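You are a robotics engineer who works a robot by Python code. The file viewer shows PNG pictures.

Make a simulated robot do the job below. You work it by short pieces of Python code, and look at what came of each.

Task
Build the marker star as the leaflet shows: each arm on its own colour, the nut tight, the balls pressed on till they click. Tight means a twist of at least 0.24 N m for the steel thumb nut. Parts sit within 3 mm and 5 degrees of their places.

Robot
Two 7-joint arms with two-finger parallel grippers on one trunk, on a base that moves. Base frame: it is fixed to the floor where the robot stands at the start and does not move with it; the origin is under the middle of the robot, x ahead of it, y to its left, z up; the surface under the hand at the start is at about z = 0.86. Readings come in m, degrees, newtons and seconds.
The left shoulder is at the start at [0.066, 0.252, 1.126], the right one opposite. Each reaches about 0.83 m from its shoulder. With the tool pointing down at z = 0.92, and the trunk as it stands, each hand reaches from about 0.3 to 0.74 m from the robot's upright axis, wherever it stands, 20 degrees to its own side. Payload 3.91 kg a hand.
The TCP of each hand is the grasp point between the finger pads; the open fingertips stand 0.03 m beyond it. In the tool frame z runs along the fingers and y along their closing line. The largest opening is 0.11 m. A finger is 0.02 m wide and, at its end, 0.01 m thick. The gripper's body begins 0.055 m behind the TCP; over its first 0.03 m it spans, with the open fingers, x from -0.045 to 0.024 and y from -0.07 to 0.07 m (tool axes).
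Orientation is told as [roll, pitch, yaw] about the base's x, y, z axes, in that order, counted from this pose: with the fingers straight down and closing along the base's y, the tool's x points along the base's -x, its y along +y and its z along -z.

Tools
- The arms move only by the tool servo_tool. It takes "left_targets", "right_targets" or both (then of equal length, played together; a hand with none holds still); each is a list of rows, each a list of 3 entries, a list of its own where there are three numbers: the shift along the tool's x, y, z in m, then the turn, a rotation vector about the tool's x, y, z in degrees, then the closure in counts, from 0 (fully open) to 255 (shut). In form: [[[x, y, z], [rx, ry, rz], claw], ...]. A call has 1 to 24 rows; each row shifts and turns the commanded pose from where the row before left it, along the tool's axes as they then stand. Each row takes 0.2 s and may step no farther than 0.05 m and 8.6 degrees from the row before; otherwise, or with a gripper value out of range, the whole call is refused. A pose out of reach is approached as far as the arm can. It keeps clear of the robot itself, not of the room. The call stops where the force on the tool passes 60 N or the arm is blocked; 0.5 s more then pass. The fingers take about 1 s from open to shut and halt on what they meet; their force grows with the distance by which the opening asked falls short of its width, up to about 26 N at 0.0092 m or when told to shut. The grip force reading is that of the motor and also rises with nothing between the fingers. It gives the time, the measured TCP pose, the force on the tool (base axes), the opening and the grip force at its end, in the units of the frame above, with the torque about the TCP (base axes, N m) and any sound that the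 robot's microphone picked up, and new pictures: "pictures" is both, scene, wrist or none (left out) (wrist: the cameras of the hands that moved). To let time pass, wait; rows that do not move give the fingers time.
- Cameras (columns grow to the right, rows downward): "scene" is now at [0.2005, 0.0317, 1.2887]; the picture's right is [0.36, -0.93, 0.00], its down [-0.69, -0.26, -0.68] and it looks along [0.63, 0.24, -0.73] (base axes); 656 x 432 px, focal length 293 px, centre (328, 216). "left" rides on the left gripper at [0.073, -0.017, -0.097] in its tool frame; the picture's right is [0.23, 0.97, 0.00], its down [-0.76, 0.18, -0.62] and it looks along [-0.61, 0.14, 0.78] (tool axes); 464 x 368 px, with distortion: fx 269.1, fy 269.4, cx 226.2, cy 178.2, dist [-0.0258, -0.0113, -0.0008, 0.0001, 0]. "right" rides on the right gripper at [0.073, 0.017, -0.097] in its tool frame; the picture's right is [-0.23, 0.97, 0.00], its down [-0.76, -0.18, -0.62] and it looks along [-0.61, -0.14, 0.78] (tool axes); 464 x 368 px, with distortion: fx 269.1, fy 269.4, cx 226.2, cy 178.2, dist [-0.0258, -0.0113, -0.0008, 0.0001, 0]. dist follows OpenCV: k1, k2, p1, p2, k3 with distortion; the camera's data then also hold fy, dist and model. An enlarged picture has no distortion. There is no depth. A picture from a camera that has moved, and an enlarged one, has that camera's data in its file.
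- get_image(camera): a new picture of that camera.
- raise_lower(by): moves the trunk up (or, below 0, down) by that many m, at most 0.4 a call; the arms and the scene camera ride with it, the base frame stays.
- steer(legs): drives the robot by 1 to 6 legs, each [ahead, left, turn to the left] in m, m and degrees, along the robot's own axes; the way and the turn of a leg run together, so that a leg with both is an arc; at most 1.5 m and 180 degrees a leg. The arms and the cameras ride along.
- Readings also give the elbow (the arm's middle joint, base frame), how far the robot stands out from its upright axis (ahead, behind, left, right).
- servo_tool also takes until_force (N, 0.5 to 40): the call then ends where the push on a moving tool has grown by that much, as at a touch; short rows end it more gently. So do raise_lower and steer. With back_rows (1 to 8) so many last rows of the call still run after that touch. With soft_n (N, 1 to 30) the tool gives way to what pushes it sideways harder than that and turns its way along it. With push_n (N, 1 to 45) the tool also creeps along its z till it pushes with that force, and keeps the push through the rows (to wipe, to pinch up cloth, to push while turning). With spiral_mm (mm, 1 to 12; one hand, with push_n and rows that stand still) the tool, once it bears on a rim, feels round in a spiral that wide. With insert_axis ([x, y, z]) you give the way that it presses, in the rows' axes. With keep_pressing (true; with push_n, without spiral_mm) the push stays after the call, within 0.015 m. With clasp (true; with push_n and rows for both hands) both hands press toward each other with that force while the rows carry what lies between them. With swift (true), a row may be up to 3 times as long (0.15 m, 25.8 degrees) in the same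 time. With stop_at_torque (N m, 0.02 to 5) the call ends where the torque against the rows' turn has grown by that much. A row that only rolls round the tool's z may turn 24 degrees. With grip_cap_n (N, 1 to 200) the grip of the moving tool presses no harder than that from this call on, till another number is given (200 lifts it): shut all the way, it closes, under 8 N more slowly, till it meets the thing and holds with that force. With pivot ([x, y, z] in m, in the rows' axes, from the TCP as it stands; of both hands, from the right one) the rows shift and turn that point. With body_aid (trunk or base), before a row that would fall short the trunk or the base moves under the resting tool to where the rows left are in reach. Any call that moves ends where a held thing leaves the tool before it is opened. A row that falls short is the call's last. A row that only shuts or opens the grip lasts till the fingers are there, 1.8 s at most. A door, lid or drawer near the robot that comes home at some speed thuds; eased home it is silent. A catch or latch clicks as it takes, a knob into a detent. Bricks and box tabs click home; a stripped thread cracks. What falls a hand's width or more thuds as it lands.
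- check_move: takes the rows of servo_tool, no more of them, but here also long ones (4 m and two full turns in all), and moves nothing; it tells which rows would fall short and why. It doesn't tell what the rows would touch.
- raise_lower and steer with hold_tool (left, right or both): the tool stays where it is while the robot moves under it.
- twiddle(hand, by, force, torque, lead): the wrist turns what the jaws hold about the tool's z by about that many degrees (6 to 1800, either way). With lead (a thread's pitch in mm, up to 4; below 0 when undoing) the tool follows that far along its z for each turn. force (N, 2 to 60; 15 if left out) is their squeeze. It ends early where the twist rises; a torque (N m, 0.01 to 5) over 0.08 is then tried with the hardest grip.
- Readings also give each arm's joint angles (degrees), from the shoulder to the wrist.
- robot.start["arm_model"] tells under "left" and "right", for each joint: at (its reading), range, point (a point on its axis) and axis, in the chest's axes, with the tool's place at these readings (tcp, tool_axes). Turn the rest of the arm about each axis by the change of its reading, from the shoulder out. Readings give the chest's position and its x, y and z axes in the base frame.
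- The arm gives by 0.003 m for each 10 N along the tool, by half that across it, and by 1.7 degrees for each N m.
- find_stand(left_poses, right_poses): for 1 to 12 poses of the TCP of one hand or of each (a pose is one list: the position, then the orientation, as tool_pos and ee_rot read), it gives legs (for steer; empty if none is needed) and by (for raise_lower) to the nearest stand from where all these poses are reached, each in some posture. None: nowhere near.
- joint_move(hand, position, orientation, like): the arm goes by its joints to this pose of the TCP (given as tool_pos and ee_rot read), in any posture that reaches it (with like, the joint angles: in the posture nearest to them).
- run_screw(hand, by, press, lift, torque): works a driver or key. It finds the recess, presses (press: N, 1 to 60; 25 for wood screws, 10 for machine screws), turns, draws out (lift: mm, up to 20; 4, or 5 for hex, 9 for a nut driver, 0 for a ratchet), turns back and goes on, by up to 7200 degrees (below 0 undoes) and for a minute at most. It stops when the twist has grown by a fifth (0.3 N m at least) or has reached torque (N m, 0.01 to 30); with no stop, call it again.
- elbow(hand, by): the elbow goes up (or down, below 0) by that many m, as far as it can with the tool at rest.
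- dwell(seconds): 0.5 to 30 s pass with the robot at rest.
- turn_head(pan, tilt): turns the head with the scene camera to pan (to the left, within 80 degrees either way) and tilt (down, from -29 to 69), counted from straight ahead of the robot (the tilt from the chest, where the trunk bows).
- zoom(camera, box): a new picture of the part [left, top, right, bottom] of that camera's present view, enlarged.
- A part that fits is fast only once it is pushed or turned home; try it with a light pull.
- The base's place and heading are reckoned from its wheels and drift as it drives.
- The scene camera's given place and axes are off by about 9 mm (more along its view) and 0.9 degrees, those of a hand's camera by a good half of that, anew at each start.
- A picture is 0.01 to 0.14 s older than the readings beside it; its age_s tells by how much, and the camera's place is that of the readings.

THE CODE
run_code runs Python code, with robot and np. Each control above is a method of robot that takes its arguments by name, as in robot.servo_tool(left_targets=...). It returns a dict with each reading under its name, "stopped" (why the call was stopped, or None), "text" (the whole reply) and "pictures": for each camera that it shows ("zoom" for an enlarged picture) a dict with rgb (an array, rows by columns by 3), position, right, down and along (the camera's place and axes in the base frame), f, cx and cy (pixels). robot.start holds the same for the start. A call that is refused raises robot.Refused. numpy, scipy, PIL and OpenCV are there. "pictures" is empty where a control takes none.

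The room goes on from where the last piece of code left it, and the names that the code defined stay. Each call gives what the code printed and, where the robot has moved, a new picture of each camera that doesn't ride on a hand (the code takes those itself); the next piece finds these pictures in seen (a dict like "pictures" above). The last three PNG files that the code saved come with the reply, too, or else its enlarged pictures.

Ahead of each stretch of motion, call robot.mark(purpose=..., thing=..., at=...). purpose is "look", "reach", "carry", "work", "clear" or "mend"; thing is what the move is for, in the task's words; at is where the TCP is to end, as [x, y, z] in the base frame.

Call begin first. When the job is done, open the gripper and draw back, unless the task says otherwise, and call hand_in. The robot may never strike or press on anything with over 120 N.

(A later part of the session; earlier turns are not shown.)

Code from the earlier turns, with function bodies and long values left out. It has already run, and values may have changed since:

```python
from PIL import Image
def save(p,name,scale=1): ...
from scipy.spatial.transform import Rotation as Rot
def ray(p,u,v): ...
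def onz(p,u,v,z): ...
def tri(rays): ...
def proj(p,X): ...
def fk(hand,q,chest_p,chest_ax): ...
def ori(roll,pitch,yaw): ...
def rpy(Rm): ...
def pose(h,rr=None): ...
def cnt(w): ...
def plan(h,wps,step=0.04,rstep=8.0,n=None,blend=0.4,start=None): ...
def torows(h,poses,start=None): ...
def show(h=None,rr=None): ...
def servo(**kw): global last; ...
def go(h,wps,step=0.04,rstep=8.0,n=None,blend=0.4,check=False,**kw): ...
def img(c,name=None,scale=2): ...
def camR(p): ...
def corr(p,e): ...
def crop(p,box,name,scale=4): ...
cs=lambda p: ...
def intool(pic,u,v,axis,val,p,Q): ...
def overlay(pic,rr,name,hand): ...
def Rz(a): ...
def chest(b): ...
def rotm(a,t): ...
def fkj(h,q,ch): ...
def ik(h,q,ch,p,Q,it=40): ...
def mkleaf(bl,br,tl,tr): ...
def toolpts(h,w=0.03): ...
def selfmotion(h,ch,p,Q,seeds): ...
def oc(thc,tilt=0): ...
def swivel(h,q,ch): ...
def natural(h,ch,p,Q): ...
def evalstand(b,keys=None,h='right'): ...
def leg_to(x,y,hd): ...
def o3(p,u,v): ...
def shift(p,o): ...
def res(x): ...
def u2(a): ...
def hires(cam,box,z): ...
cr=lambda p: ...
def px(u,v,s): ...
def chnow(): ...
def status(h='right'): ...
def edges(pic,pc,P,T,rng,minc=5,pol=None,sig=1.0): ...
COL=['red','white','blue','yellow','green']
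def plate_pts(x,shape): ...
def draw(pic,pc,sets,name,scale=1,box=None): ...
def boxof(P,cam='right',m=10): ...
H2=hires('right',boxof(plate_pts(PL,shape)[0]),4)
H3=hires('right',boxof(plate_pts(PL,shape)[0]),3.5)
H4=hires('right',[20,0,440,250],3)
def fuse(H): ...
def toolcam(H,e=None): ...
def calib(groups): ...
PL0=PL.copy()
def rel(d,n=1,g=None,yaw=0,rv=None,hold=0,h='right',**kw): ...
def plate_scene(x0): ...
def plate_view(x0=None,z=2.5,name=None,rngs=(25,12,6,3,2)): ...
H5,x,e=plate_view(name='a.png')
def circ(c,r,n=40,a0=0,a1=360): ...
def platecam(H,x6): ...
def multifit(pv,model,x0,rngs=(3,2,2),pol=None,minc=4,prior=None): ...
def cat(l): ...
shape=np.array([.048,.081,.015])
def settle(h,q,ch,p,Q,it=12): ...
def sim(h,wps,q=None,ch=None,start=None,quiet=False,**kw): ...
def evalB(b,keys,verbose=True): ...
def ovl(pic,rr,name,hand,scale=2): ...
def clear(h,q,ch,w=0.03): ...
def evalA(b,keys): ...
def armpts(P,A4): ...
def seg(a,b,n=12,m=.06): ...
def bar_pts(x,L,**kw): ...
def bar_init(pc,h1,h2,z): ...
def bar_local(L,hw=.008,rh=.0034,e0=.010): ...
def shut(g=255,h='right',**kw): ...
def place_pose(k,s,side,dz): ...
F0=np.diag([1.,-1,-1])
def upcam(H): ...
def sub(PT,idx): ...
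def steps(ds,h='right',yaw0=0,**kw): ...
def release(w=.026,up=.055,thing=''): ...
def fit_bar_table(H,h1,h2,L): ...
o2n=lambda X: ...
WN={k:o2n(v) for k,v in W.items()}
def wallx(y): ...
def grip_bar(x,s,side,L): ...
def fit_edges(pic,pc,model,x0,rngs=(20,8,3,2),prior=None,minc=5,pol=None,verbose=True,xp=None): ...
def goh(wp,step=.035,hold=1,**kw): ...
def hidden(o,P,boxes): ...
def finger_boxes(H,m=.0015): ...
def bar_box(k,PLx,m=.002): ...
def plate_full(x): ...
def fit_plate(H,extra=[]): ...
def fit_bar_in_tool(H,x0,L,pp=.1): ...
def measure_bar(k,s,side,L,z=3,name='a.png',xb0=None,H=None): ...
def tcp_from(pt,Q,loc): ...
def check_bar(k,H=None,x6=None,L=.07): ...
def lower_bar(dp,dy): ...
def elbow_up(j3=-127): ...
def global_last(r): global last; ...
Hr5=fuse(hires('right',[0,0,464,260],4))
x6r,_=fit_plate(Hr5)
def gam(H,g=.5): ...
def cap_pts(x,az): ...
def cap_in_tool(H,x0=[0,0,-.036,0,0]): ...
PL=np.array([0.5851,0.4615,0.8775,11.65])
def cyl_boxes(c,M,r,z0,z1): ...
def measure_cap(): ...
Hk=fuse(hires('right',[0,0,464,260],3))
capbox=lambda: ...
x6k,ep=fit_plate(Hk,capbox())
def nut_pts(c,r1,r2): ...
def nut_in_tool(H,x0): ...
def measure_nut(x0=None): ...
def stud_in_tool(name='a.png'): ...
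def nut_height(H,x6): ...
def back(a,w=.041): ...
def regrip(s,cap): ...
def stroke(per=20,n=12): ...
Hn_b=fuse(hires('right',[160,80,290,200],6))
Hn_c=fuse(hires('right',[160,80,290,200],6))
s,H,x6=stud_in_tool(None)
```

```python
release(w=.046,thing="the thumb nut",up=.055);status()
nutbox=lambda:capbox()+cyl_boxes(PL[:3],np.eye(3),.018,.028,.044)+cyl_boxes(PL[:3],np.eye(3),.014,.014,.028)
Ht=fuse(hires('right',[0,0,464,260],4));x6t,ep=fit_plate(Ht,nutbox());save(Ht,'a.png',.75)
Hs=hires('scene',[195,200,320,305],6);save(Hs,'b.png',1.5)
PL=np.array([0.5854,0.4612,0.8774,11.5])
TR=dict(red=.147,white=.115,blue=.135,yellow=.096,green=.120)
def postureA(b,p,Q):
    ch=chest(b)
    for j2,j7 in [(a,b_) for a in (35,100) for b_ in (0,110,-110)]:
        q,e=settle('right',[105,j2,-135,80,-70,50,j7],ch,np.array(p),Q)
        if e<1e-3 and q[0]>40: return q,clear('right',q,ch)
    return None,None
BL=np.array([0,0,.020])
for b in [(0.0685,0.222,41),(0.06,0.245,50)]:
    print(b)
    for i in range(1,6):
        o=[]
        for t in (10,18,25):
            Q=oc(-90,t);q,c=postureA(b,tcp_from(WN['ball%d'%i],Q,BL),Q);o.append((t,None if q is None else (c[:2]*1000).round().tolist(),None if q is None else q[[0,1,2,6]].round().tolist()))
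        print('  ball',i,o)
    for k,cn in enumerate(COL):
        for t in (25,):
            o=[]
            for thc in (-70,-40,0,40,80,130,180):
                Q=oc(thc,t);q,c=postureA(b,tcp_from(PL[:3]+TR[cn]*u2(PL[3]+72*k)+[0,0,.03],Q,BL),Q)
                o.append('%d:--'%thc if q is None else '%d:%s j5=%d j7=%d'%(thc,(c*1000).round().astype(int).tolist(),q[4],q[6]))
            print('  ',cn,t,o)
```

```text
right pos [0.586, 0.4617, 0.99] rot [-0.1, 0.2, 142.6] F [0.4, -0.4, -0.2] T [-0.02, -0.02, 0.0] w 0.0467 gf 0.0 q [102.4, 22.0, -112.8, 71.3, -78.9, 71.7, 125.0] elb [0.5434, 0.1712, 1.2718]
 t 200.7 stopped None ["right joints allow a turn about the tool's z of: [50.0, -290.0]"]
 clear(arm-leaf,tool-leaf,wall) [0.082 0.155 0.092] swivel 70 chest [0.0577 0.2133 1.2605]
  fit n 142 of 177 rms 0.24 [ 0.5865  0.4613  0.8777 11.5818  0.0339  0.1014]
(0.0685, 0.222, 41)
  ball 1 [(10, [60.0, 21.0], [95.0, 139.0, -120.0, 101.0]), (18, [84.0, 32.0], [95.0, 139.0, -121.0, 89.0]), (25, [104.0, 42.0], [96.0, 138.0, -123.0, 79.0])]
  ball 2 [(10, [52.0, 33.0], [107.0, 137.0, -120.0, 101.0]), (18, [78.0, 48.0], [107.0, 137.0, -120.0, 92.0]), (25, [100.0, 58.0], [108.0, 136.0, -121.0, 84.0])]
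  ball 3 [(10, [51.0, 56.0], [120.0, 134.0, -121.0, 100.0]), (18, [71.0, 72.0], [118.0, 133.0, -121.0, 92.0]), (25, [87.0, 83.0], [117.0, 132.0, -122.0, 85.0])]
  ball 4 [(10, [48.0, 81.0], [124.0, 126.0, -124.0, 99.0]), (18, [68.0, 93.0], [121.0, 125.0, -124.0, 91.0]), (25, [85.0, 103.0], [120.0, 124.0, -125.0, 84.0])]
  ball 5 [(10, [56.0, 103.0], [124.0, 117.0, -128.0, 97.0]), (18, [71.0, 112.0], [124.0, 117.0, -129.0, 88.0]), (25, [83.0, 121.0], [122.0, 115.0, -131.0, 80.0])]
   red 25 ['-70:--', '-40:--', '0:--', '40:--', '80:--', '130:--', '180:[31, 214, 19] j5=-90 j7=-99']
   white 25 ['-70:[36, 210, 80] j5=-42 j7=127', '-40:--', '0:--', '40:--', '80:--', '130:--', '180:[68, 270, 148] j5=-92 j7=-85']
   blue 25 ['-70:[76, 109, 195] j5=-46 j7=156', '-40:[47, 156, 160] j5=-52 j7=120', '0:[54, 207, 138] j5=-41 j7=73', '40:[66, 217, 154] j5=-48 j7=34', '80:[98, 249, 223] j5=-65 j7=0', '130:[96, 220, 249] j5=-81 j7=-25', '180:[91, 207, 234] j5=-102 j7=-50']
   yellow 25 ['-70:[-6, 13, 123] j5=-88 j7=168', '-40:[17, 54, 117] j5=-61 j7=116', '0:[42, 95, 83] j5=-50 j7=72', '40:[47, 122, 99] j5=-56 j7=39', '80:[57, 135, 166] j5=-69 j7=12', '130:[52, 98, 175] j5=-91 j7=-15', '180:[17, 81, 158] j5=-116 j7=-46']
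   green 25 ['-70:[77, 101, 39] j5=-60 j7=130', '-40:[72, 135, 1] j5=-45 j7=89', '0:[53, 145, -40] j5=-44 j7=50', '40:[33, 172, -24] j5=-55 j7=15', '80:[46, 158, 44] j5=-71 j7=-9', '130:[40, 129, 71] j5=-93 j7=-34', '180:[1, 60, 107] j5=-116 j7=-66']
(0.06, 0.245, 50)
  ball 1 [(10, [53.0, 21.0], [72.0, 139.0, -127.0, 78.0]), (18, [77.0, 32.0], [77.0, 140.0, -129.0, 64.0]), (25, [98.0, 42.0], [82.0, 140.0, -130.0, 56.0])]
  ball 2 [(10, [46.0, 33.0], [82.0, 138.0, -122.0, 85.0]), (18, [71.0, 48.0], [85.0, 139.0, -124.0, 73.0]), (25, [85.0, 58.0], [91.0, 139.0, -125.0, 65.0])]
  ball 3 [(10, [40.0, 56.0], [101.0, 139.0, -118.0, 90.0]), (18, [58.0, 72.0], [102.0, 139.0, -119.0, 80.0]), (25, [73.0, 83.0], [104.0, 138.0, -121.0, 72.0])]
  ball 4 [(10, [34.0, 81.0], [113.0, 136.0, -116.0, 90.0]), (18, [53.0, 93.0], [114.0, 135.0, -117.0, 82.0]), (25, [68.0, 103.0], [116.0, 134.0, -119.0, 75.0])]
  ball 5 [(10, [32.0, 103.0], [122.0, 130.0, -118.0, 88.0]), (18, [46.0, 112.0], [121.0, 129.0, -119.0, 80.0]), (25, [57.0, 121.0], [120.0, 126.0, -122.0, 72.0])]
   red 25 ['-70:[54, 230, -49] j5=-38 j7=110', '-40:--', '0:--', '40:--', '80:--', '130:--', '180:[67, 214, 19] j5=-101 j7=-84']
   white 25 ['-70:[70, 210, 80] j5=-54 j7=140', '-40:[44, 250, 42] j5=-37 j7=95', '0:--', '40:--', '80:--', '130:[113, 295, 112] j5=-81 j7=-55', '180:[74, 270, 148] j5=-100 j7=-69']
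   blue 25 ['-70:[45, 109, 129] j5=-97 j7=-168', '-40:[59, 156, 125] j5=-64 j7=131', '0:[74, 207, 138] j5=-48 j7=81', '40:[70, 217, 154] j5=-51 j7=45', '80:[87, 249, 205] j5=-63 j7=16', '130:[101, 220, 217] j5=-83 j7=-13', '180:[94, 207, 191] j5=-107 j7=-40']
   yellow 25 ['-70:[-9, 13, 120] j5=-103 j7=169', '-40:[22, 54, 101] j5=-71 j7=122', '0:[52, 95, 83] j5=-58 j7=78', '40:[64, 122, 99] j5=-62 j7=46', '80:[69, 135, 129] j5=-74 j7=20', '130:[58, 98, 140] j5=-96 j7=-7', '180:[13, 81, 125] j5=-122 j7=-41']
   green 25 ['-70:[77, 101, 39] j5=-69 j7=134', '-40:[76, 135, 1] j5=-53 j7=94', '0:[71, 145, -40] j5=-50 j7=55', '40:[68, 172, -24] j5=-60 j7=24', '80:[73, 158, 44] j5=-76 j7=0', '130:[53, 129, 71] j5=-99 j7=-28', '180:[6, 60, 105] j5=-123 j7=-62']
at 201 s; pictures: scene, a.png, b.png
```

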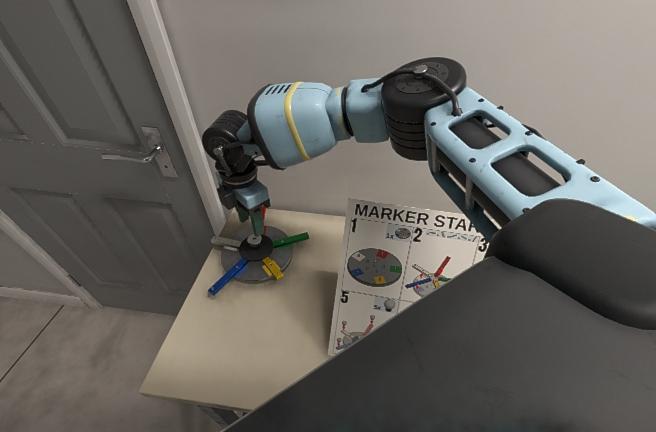

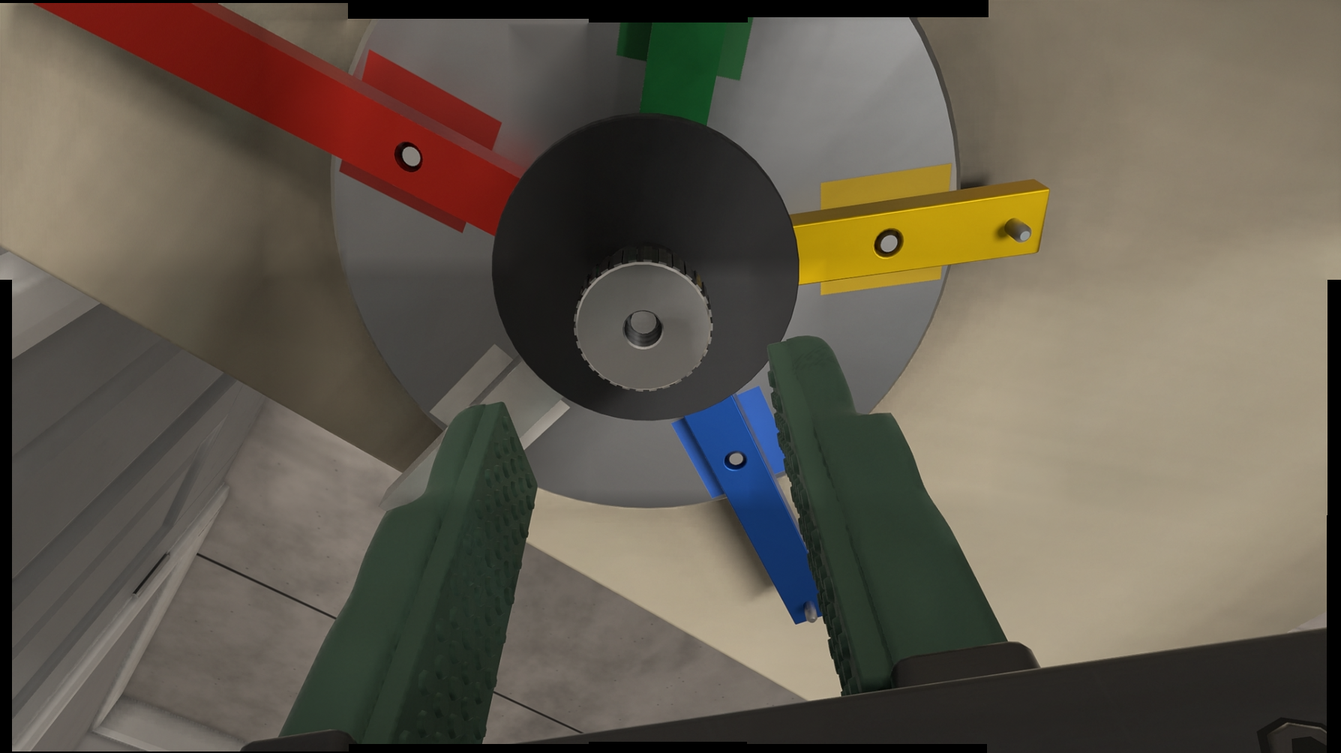

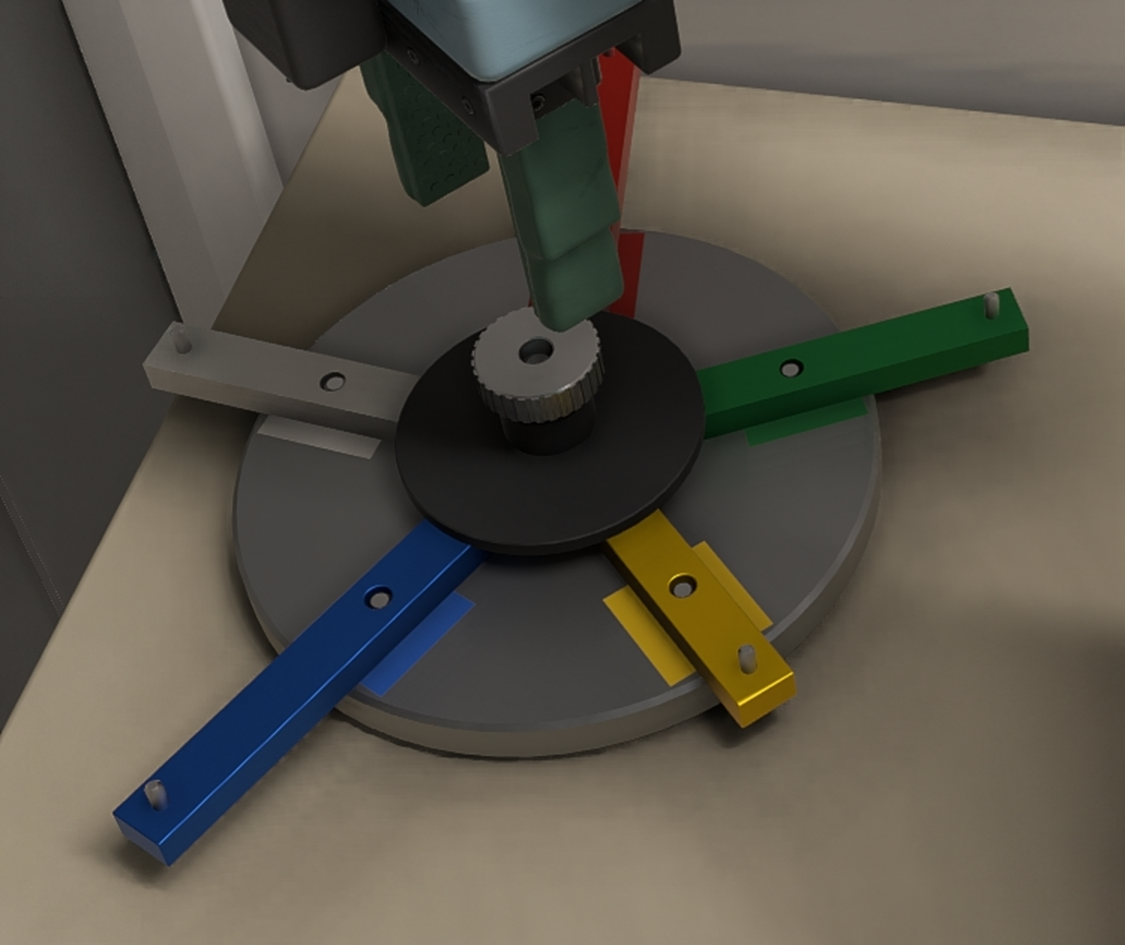

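```python
pcY=[(Ht,platecam(Ht,x6t)),(Hk,platecam(Hk,x6k))]
X,e=tri([ray(pcY[0][1],*px(1025,233.5,.75)),ray(pcY[1][1],247,289)]);print('yellow tip top',Rz(-216)@X,e)
pr=platecam(Hr5,x6r)
X,e=tri([ray(pr,*px(1130,124,.75)),ray(pcY[1][1],1158,38)]);print('white',Rz(-72)@X,e)
X,e=tri([ray(pr,*px(720,603,.75)),ray(pcY[1][1],1015,619)]);print('red',X,e)
for n,k,pc_,uvs in [('yellow',3,pcY[0][1],[px(1049,188,.75),px(1038,253,.75)]),('white',1,pr,[px(1166,78,.75),px(1130,163,.75)]),('green',4,pr,[px(146,346,.75),px(199,393,.75)]),('red',0,pr,[px(700,609,.75)]),('blue',2,pcY[0][1],[px(797,624,.75)])]:
    print(n,'end',[Rz(-72*k)@onz(pc_,*uv,.010) for uv in uvs])
print('green tip',Rz(-288)@onz(pr,*px(177,368,.75),.019))
TILT=25
Qb=oc(-90,TILT)
b5=tcp_from(WN['ball5'],Qb,BL)
robot.mark(purpose="reach",thing="the first ball",at=b5.round(4).tolist())
hov=b5-Qb[:,2]*.032
wp=[([0.635,0.31,1.0],oc(-85,8),cnt(.036)),([0.66,-0.06,1.0],oc(-90,22),None),(hov+[0,0,.04],Qb,None),(hov,Qb,None)]
q,c,er=sim('right',wp+[(b5,None,None)]);go('right',wp+[(b5,None,None)],check=True)
```

```text
yellow tip top [0.0946 0.0006 0.0174] [np.float64(0.00012185217767855898), np.float64(0.00012185217767856007)]
white [0.1088 0.0008 0.0169] [np.float64(0.00010228351807296778), np.float64(0.0001022835180729581)]
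red [0.1456 0.0006 0.0183] [np.float64(0.0001946978494174674), np.float64(0.0001946978494174441)]
yellow end [array([0.1021, 0.0083, 0.01  ]), array([ 0.1022, -0.0077,  0.01  ])]
white end [array([0.116 , 0.0086, 0.01  ]), array([ 0.1165, -0.0073,  0.01  ])]
green end [array([ 0.1291, -0.0083,  0.01  ]), array([0.1288, 0.0073, 0.01  ])]
red end [array([ 0.1548, -0.0072,  0.01  ])]
blue end [array([ 0.1415, -0.0072,  0.01  ])]
green tip [ 0.1199 -0.0009  0.019 ]
 sim rows 23 min clear [0.024 0.053 0.06 ] at [15  8 15] end q [ 134.  117. -133.   66.  -75.   78.   81.] sw 90 err 0.0001
23 every row is in reach
at 201 s; pictures: scene
```

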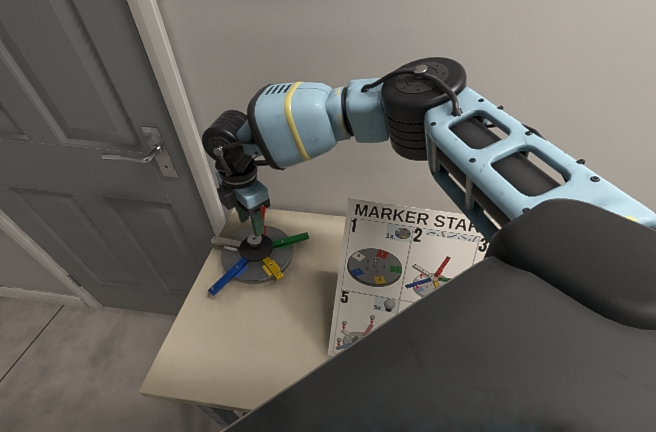

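```python
TR=dict(red=.147,white=.109,blue=.134,yellow=.095,green=.1215)
wp=[([0.635,0.31,1.02],oc(-85,8),cnt(.036)),([0.66,-0.12,1.05],oc(-90,22),None),(hov+[0,0,.05],Qb,None),(hov,Qb,None)]
q,c,er=sim('right',wp+[(b5,None,None)]);assert c.min()>.03
goh(wp,step=.042,hold=1)
Hb1=fuse(hires('right',[40,0,420,260],4));save(Hb1,'a.png',.9)
```

```text
sim rows 24 min clear [0.038 0.056 0.06 ] at [15  8 17] end q [ 146.  123. -130.   66.  -88.   86.   82.] sw 106 err 0.0001
right pos [0.6557, -0.2344, 0.9369] rot [0.1, -25.0, 89.9] F [-0.4, -0.4, -0.2] T [0.0, 0.01, -0.01] w 0.0368 gf 0.1 q [128.8, 117.7, -124.6, 67.5, -75.1, 81.5, 81.7] elb [0.3584, -0.264, 1.175]
 t 205.6 stopped None ["right joints allow a turn about the tool's z of: [90.0, -250.0]"]
 clear(arm-leaf,tool-leaf,wall) [0.087 0.133 0.066] swivel 92 chest [0.0582 0.2138 1.2601]
at 206 s; pictures: scene, a.png
```

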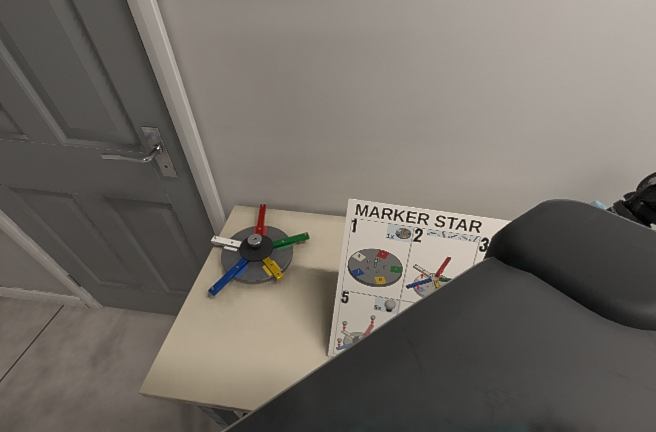

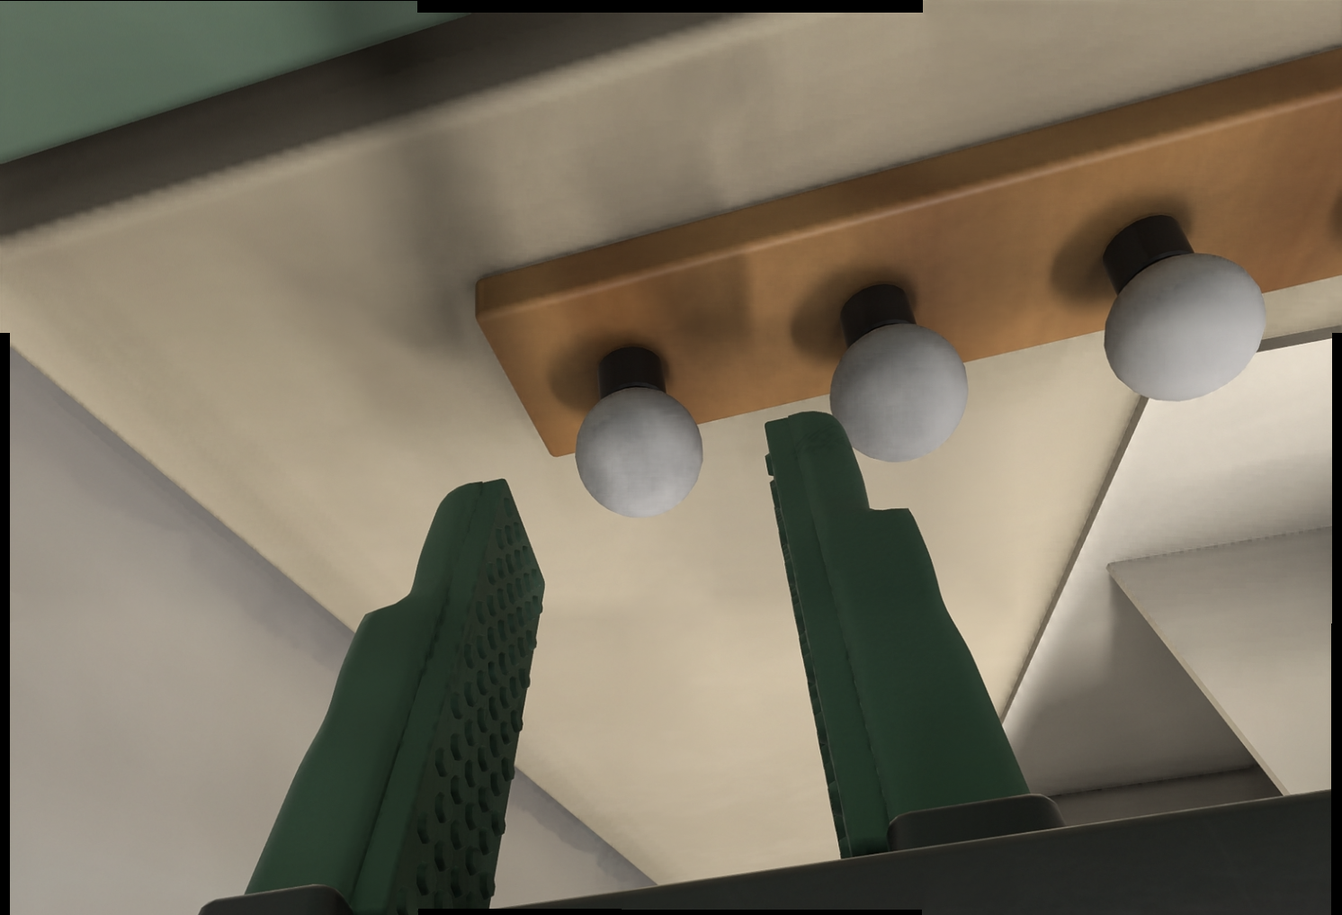

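```python
def sph_pts(c,r,o,n=60):
    v=np.array(c)-o;D=np.linalg.norm(v);v=v/D;e1=np.cross(v,[0,0,1]);e1/=np.linalg.norm(e1);e2=np.cross(v,e1);a=np.linspace(0,2*np.pi,n,endpoint=False)[:,None]
    return c-v*r*r/D+r*np.sqrt(1-(r/D)**2)*(np.cos(a)*e1+np.sin(a)*e2),-np.sin(a)*e1+np.cos(a)*e2
def stem_pts(c,ax,rs,l,o,l0=.012):
    ax=np.array(ax)/np.linalg.norm(ax);v=o-c;v=v-ax*(v@ax);D=np.linalg.norm(v);v/=D;w=np.cross(ax,v);t=np.arccos(rs/D)
    a=np.linspace(-1.2,1.2,16)[:,None];b=c-ax*l
    L=[seg(c-ax*l0+rs*(np.cos(t)*v+s*np.sin(t)*w),c-ax*(l-.0006)+rs*(np.cos(t)*v+s*np.sin(t)*w),8,0) for s in(1,-1)]
    return cat(L+[(b+rs*(np.cos(a)*v+np.sin(a)*w),-np.sin(a)*v+np.cos(a)*w)])
pc=cr(Hb1);o=pc['position'];G=gam(Hb1,.7);ds=[]
for uv in [(639,452),(899,392),(1185,327)]:
    c0=onz(pc,*px(*uv,.9),.8885)
    x,e=fit_edges(G,pc,lambda x:sph_pts([x[0],x[1],.8885],x[2],o),np.r_[c0[:2],.0108],rngs=(10,5,2),verbose=False);print('z fixed',(x*1000).round(2),e[2].sum())
    for r in (.0105,.011):
        x3,e=fit_edges(G,pc,lambda x:sph_pts(x,r,o),np.r_[x[:2],.8885],rngs=(5,2),verbose=False);print(r,x3)
    xs,e2=fit_edges(G,pc,lambda x:stem_pts(x3,[x[2],0,1],x[0],x[1],o),[.0055,.019,0],rngs=(12,6,3,2))
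    ds+=[(sph_pts(x3,r,o)[0],(255,0,0)),(stem_pts(x3,[xs[2],0,1],xs[0],xs[1],o)[0],(0,255,0))]
draw(G,pc,ds,'a.png',1.6,box=(600,200,1450,620))
print('rack bottom/top',onz(pc,*px(479,279,.9),.861),[onz(pc,*px(479,320,.9),z) for z in(.867,.869,.871)])
```

```text
z fixed [ 657.51 -209.13   11.12] 54
0.0105 [ 0.6564 -0.2161  0.8942]
0.011 [ 0.6573 -0.2105  0.8896]
  fit n 29 of 32 rms 0.46 [0.0058 0.0191 0.0056]
z fixed [ 612.88 -210.05   11.13] 50
0.0105 [ 0.6143 -0.2171  0.8942]
0.011 [ 0.6132 -0.2115  0.8897]
  fit n 29 of 32 rms 0.41 [0.0059 0.019  0.0025]
z fixed [ 568.21 -210.93   11.12] 59
0.0105 [ 0.5721 -0.2179  0.8942]
0.011 [ 0.569  -0.2123  0.8896]
  fit n 32 of 32 rms 0.29 [0.006  0.0189 0.0022]
rack bottom/top [ 0.6786 -0.2299  0.861 ] [array([ 0.6799, -0.2266,  0.867 ]), array([ 0.6792, -0.2284,  0.869 ]), array([ 0.6785, -0.2301,  0.871 ])]
at 206 s; pictures: a.png
```

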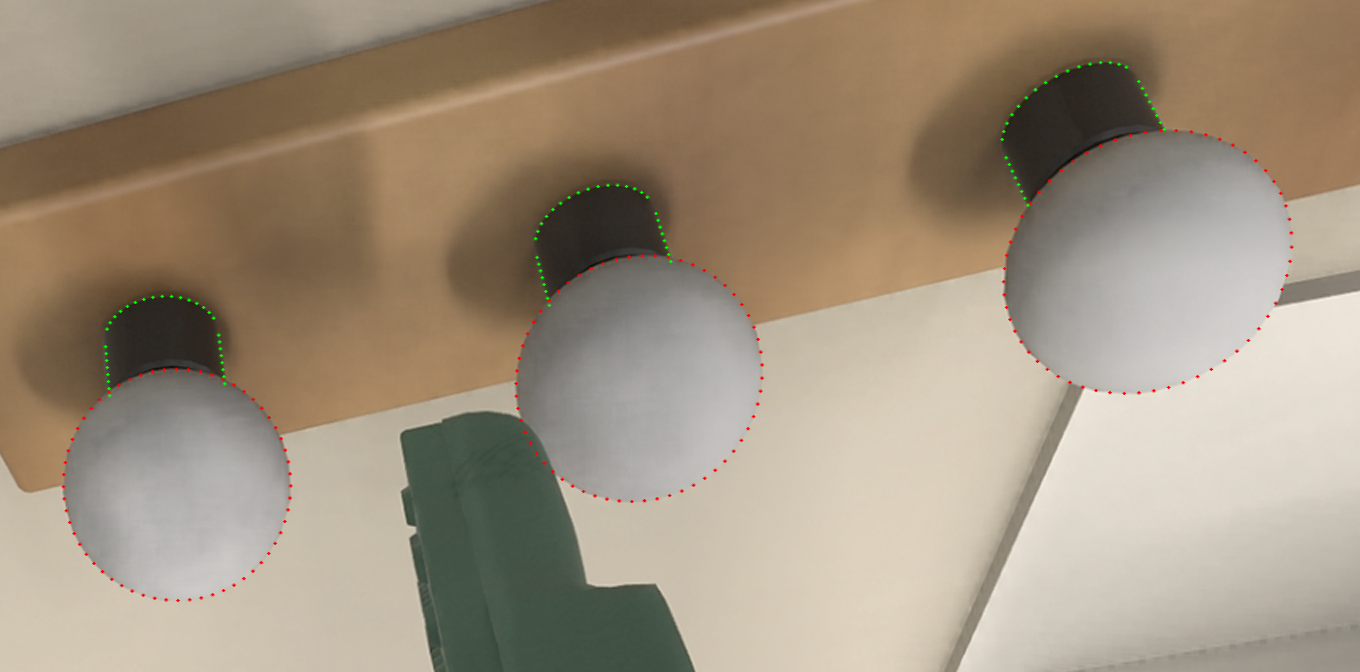

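```python
RB=.01097
def ball_world(H,c0):
    pc=cr(H);o=pc['position'];G=gam(H,.7);x=np.array(c0,float)
    for rngs in ((30,15),(8,4,2)):
        idx=np.where(~hidden(o,sph_pts(x,RB,o)[0],finger_boxes(H,.001)))[0]
        if rngs[0]>20:
            xx,e=fit_edges(G,pc,lambda y:sub(sph_pts([y[0],y[1],.89],RB,o),idx),x[:2],rngs=rngs,verbose=False);x=np.r_[xx,.89]
        else: x,e=fit_edges(G,pc,lambda y:sub(sph_pts(y,RB,o),idx),x,rngs=rngs,prior=np.array([.005,.005,.001]))
    return x
def ball_axis(a,b): return Rot.from_euler('yx',[a,b],degrees=True).apply([0,0,1])
def ball_in_tool(H,x0,name=None,rngs=(12,6,3,2),pz=.0003,stem=True):
    pc=upcam(H);o=pc['position'];G=gam(H,.7);p,Q=H['tool']
    def mod(x): return cat([sph_pts(x[:3],RB,o,90)]+([stem_pts(x[:3],ball_axis(x[3],x[4]),.00592,.0189,o)] if stem else []))
    idx=np.where(~hidden(cr(H)['position'],mod(x0)[0]@F0@Q.T+p,finger_boxes(H,.0005)))[0]
    x,e=fit_edges(G,pc,lambda x:sub(mod(x),idx),x0,rngs=rngs,prior=np.array([.001,.001,pz,2,2]),verbose=False,minc=3)
    print('  ball in tool mm',(x[:3]*1000).round(2),'axis',x[3:].round(1),'n',e[2].sum(),'of',len(idx))
    if name: draw(G,pc,[(sub(mod(x),idx)[0],(255,0,0))],name)
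    return x,e
def pick_ball(H,c0):
    c=ball_world(H,c0);g=tcp_from(c,Qb,BL)
    wp=[(g-Qb[:,2]*.016,Qb,cnt(.032)),(g,None,None)]
    q,cl,er=sim('right',wp,step=.016);assert cl.min()>.015
    goh(wp,step=.016,hold=1)
    H=fuse(hires('right',[165,70,285,190],6));x,e=ball_in_tool(H,np.array([0,0,-.020,-TILT,0]),'a.png',rngs=(24,12,6,3,2),pz=.002)
    assert abs(x[0])<.003 and abs(x[1])<.0025 and abs(x[2]+.02)<.003
    if abs(x[1]+.0002)>.0006: servo(right_targets=[[[0,round(-float(x[1]+.0002),5),0],[0,0,0],cnt(.028)],[[0,0,0],[0,0,0],255]]);show('right')
    else: shut()
    H=fuse(hires('right',[165,70,285,190],6));x1,e=ball_in_tool(H,np.r_[x[0],-.0002,x[2:]],None)
    steps([([0,0,.005],None),([0,0,.012],None),([0,0,.018],None)])
    H=fuse(hires('right',[165,70,285,190],6));x2,e=ball_in_tool(H,x1,'b.png',rngs=(8,4,2))
    return x2
xbt=pick_ball(Hb1,[.6573,-.211,.89])
```

```text
fit n 54 of 60 rms 0.24 [ 0.6572 -0.2108  0.8899]
 sim rows 4 min clear [0.075 0.118 0.065] at [3 3 3] end q [ 139.  121. -131.   68.  -82.   82.   83.] sw 98 err 0.0001
right pos [0.6574, -0.2204, 0.9071] rot [0.1, -25.0, 89.9] F [-0.1, -0.6, 0.6] T [0.04, 0.0, 0.01] w 0.0319 gf 0.1 q [133.2, 117.3, -132.6, 66.8, -75.0, 77.3, 81.6] elb [0.3646, -0.2616, 1.1656]
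 t 206.9 stopped None ["right joints allow a turn about the tool's z of: [90.0, -250.0]"]
 clear(arm-leaf,tool-leaf,wall) [0.078 0.12  0.064] swivel 90 chest [0.0562 0.2114 1.2617]
  ball in tool mm [ -1.49   0.2  -19.1 ] axis [-25.   -0.2] n 117 of 122
right pos [0.6573, -0.2204, 0.907] rot [0.2, -25.0, 89.8] F [0.3, 0.0, 0.2] T [0.01, -0.03, 0.02] w 0.02 gf 26.1 q [133.1, 117.3, -132.6, 66.8, -75.0, 77.3, 81.6] elb [0.3646, -0.2616, 1.1656]
 t 207.4 stopped None ["right joints allow a turn about the tool's z of: [90.0, -250.0]"]
  ball in tool mm [ -1.62  -0.22 -18.85] axis [-24.9   0.3] n 80 of 85
right pos [0.6579, -0.2203, 0.9416] rot [0.2, -24.9, 89.9] F [0.0, 0.6, -0.9] T [-0.01, 0.01, 0.03] w 0.0202 gf 26.0 q [127.7, 117.5, -124.3, 70.5, -75.2, 80.5, 84.7] elb [0.3575, -0.2646, 1.1783]
 t 208.4 stopped None ["right joints allow a turn about the tool's z of: [90.0, -250.0]"]
  ball in tool mm [ -1.5   -0.27 -18.65] axis [-24.5   0.6] n 84 of 87
at 208 s; pictures: scene, a.png, b.png
```

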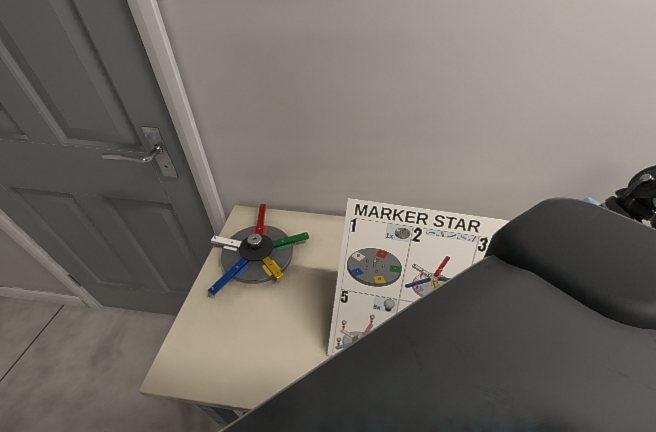

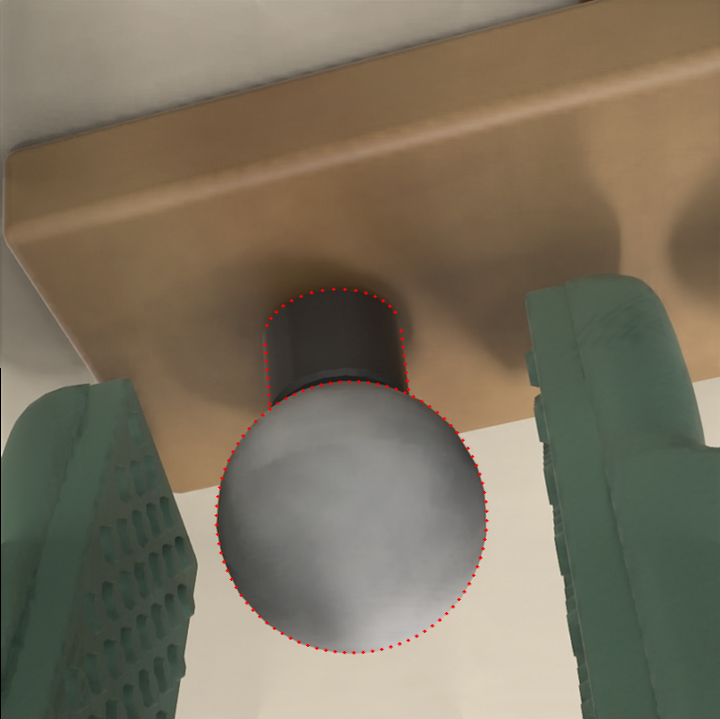

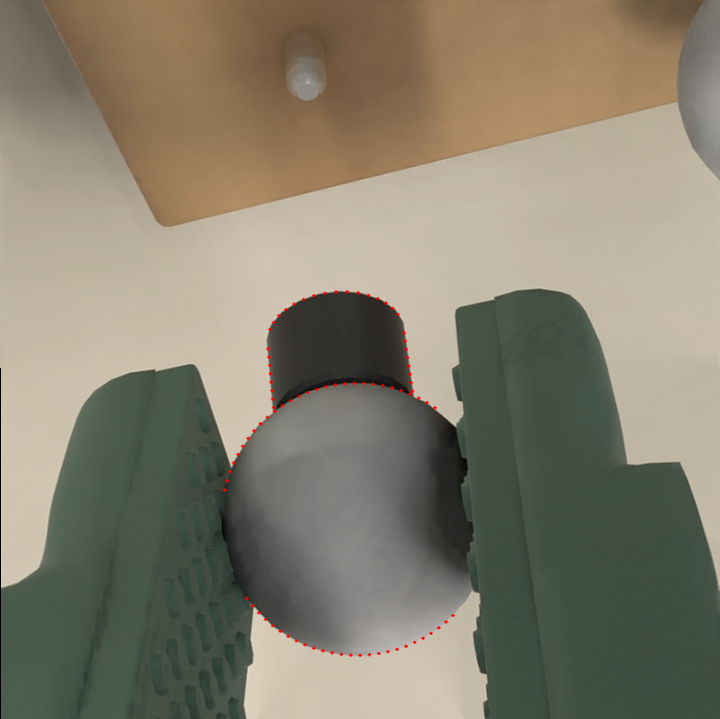

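```python
xbt=np.array([-.00156,-.00025,-.01885,-24.7,.4])
def tip_world(k): return PL[:3]+TR[COL[k]]*u2(PL[3]+72*k)+[0,0,.010]
def ball_hover(k,thc,gap=.007):
    Q=oc(thc,-xbt[3]);return tcp_from(tip_world(k)+[0,0,.0072+gap+.019],Q,F0@xbt[:3]),Q
pp,Qp=ball_hover(3,10)
robot.mark(purpose="carry",thing="the first ball, to the yellow arm",at=(pp-[0,0,.014]).round(4).tolist())
p,Q=pose('right')
wp=[(p+[0,0.01,.08],None,None),([0.66,-0.1,1.06],oc(-90,22),None),([0.635,0.31,1.03],oc(-70,15),None),(pp+[0.005,0,.06],Qp,None),(pp,Qp,None)]
q,c,er=sim('right',wp+[(pp-[0,0,.016],None,None)],step=.042)
if c.min()>.018 and er<.001:
    goh(wp,step=.042,hold=2)
    Hp=fuse(hires('right',[100,0,360,220],5));save(gam(Hp,.8),'a.png')
```

```text
sim rows 28 min clear [0.027 0.049 0.058] at [27 14 20] end q [  91.   29. -110.   72.  -64.   75.   67.] sw 74 err 0.0
right pos [0.5312, 0.3931, 0.9387] rot [0.3, -24.4, -170.2] F [0.2, -0.3, -0.5] T [-0.01, -0.03, -0.01] w 0.0202 gf 25.9 q [92.3, 30.1, -107.8, 74.4, -64.9, 76.7, 68.5] elb [0.5533, 0.1253, 1.224]
 t 214.9 stopped None ["right joints allow a turn about the tool's z of: [120.0, -240.0]"]
 clear(arm-leaf,tool-leaf,wall) [0.032 0.1   0.08 ] swivel 76 chest [0.0566 0.2121 1.2592]
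at 215 s; pictures: scene, a.png
```

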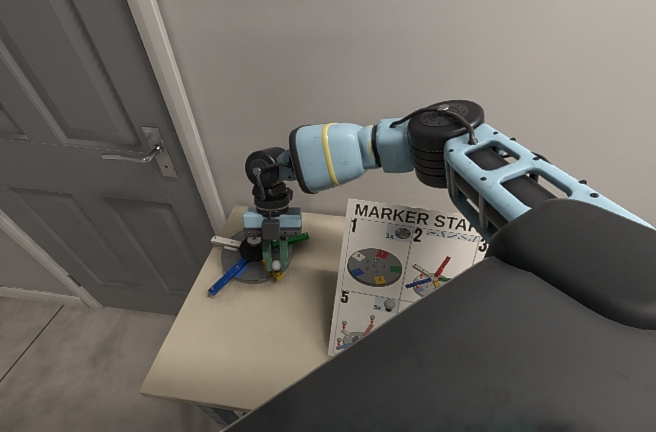

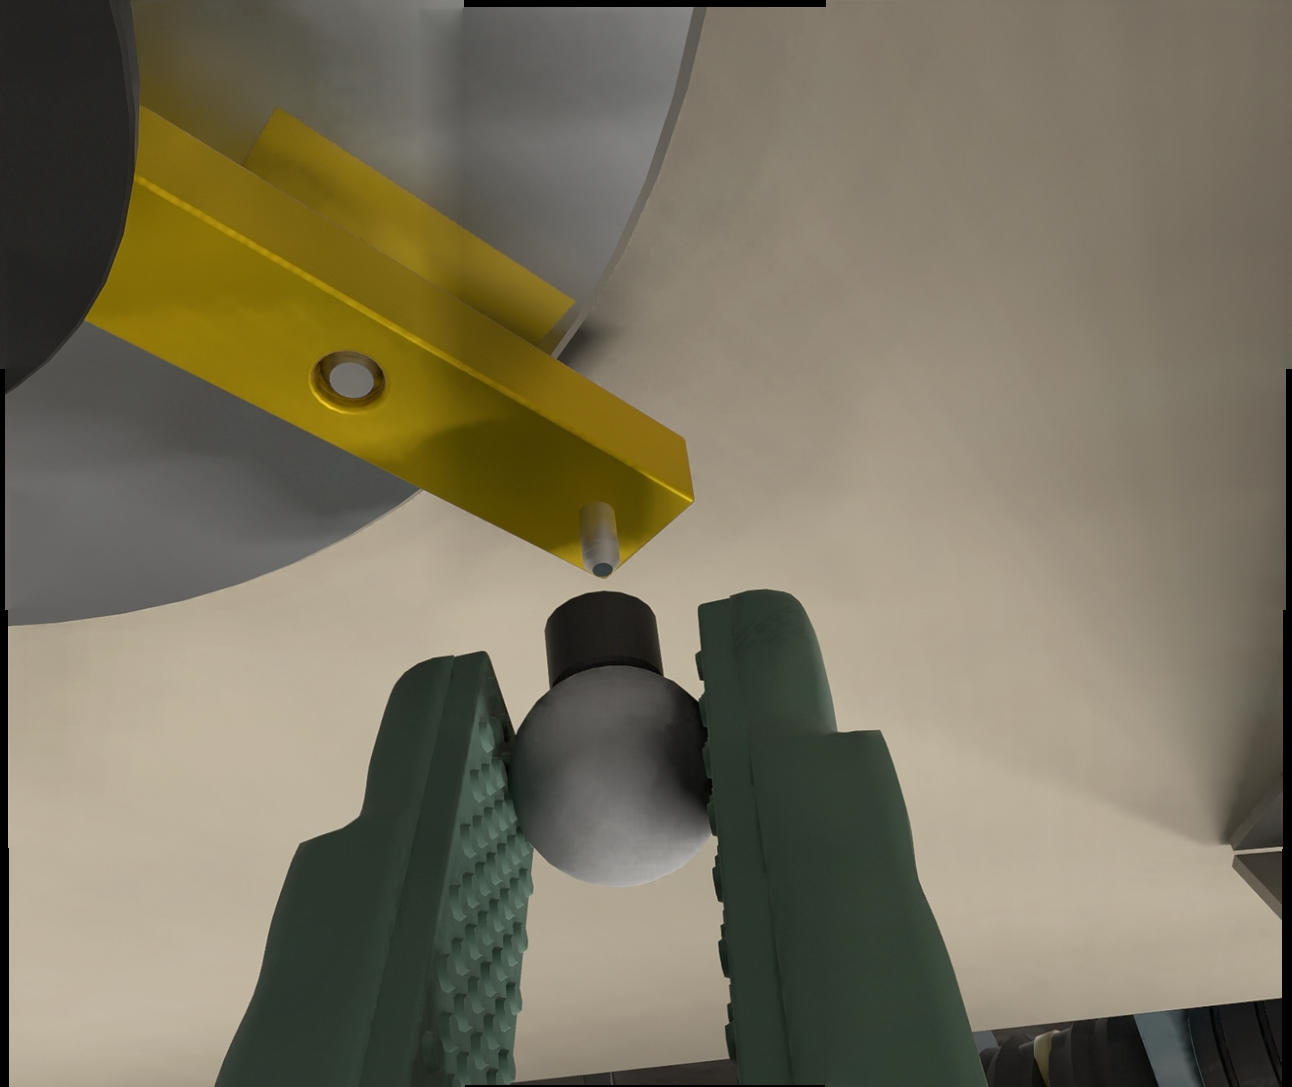

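```python
pv2=[]
for H_,P_ in [(H2,PL0),(H3,PL0),(H4,PL0),(H5,PL)]:
    x,_=fit_edges(H_,cr(H_),lambda x:plate_pts(x,shape),np.r_[P_,0,0],rngs=(14,8,4,2),verbose=False);pv2.append((H_,platecam(H_,x)))
for r0,z0 in [(.0835,0),(.085,-.0015)]:
    multifit(pv2,lambda x:circ([0,0,x[1]],x[0],150),[r0,z0],rngs=(1.5,1.5,1.5))
Hs=hires('scene',[240,240,310,295],6);save(gam(Hs,.8),'b.png',2)
Hp=fuse(hires('right',[0,0,400,220],4));
x6,ep=fit_plate(Hp,nutbox());pcp=platecam(Hp,x6)
draw(gam(Hp,.8),pcp,[(ep[0][ep[2]],(255,0,255)),(circ([0,0,0],.0835,200)[0],(255,0,0)),(circ([0,0,-.0015],.085,200)[0],(0,255,0)),(circ([0,0,.0145],.04,100)[0],(0,255,255))],'a.png',.9)
```

```text
n 365 of 372 med 0.16 [0.08347, -0.00025]
  n 328 of 351 med 0.26 [0.08497, -0.00168]
  fit n 52 of 150 rms 0.37 [ 0.5869  0.4605  0.8778 11.5561 -0.0922  0.0281]
at 215 s; pictures: b.png, a.png
```

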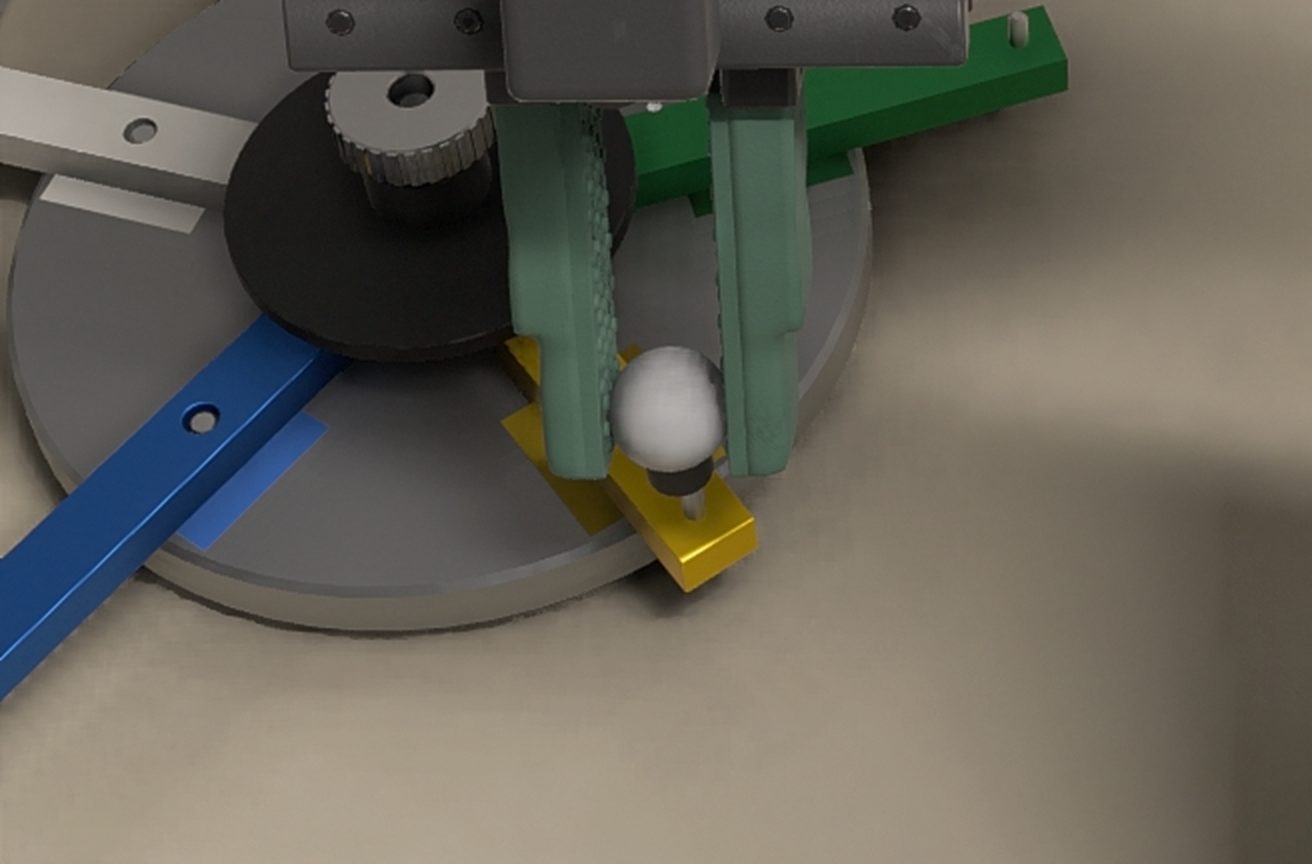

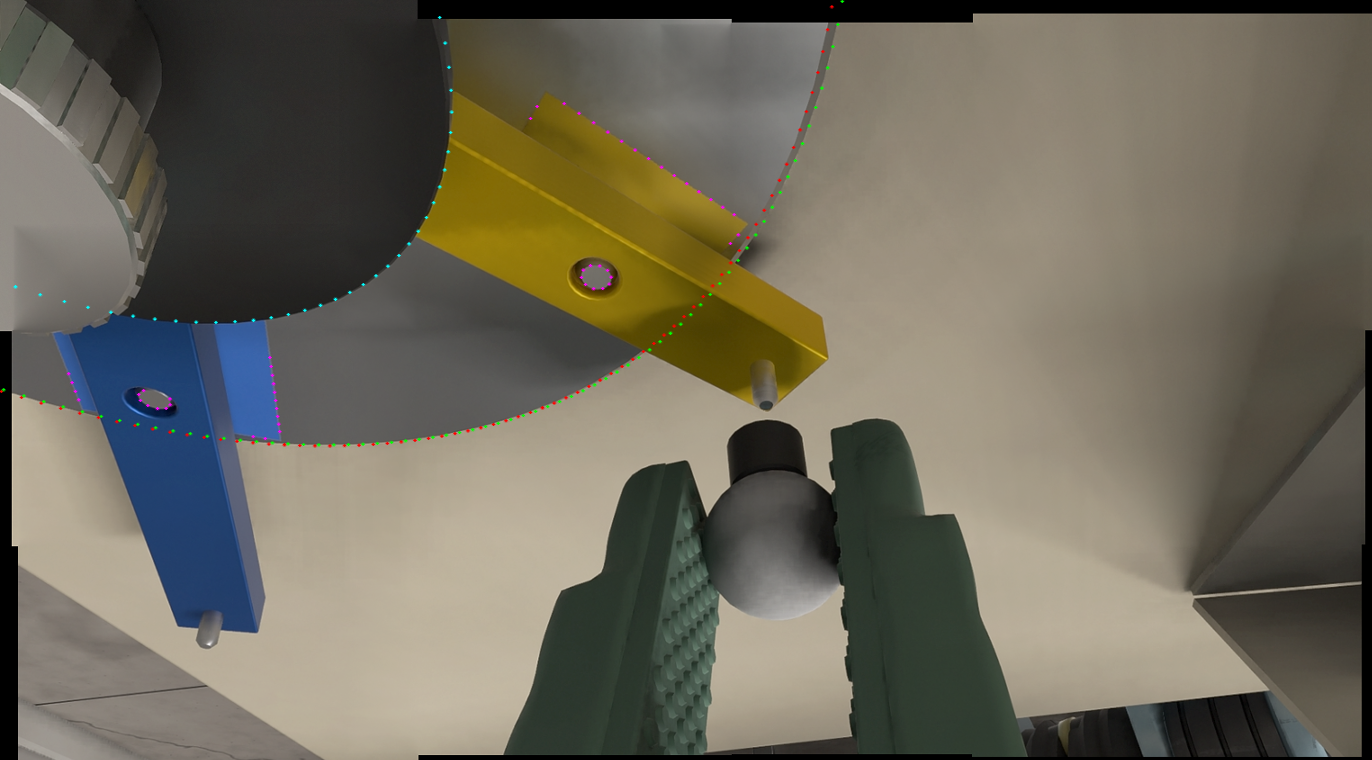

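```python
uv=px(766,405.3,.9)
X,e=tri([ray(pcY[0][1],*px(1025,233.5,.75)),ray(pcY[1][1],247,289),ray(pcp,*uv)]);print('yellow tip top',Rz(-216)@X,e)
tipv=pcY+[(Hp,pcp)]
xt=multifit(tipv,lambda x:circ(x[:3],x[3],24),np.r_[X,.0012],rngs=(2,1.5,1.5));print(Rz(-216)@xt[:3])
def mouth(H,x):
    p,Q=H['tool'];M=Q@F0;ax=M@ball_axis(x[3],x[4]);c=p+M@x[:3];return c-ax*.019,ax,c
x,e=ball_in_tool(Hp,xbt,None,rngs=(6,3,2))
m,ax,c=mouth(Hp,xbt)
toW=lambda x6,X:x6[:3]+Rot.from_rotvec(np.radians([x6[4],x6[5],0])).as_matrix()@Rz(x6[3])@X
T=toW(x6,xt[:3]);print('pin top - mouth',((T-m)*1000).round(2),'axis deg',np.degrees(ax[:2]).round(2))
# head camera check
Gs=gam(Hs,.8);ps=cs(Hs)
xs,es=fit_edges(Gs,ps,lambda y:sub(plate_full(np.r_[y[:2],x6[2],y[2],0,0]),np.where(~hidden(ps['position'],plate_full(x6)[0],finger_boxes(Hp)+nutbox()+[bar_box(k,x6) for k in range(5)]))[0]),np.r_[x6[:2],x6[3]],rngs=(8,4,2))
cb,eb=fit_edges(Gs,ps,lambda y:sub(sph_pts(np.r_[y,c[2]],RB,ps['position']),np.where(~hidden(ps['position'],sph_pts(c,RB,ps['position'])[0],finger_boxes(Hp,.0005)))[0]),onz(ps,*px(669,408,2),c[2])[:2],rngs=(4,2))
print('head cam: pin - ball',((toW(np.r_[xs[:2],x6[2],xs[2],0,0],xt[:3])[:2]-cb)*1000).round(2),'hand cam',((T-c)[:2]*1000).round(2))
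```

```text
yellow tip top [0.0945 0.0005 0.0178] [np.float64(0.0002320576335322708), np.float64(0.00019666731347929098), np.float64(0.00018775246876250674)]
  n 70 of 71 med 0.1 [-0.07624, -0.05579, 0.01794, 0.00109]
[0.0945 0.0003 0.0179]
  ball in tool mm [ -1.44  -0.33 -18.59] axis [-24.4   0.7] n 81 of 87
pin top - mouth [ 1.27 -0.85 -6.78] axis deg [-0.32 -0.2 ]
  fit n 56 of 67 rms 0.15 [ 0.5853  0.4615 11.6718]
  fit n 30 of 37 rms 0.27 [0.5202 0.3922]
head cam: pin - ball [ 1.64 -0.78] hand cam [ 1.37 -0.78]
at 215 s; pictures: none, as the robot has not moved
```

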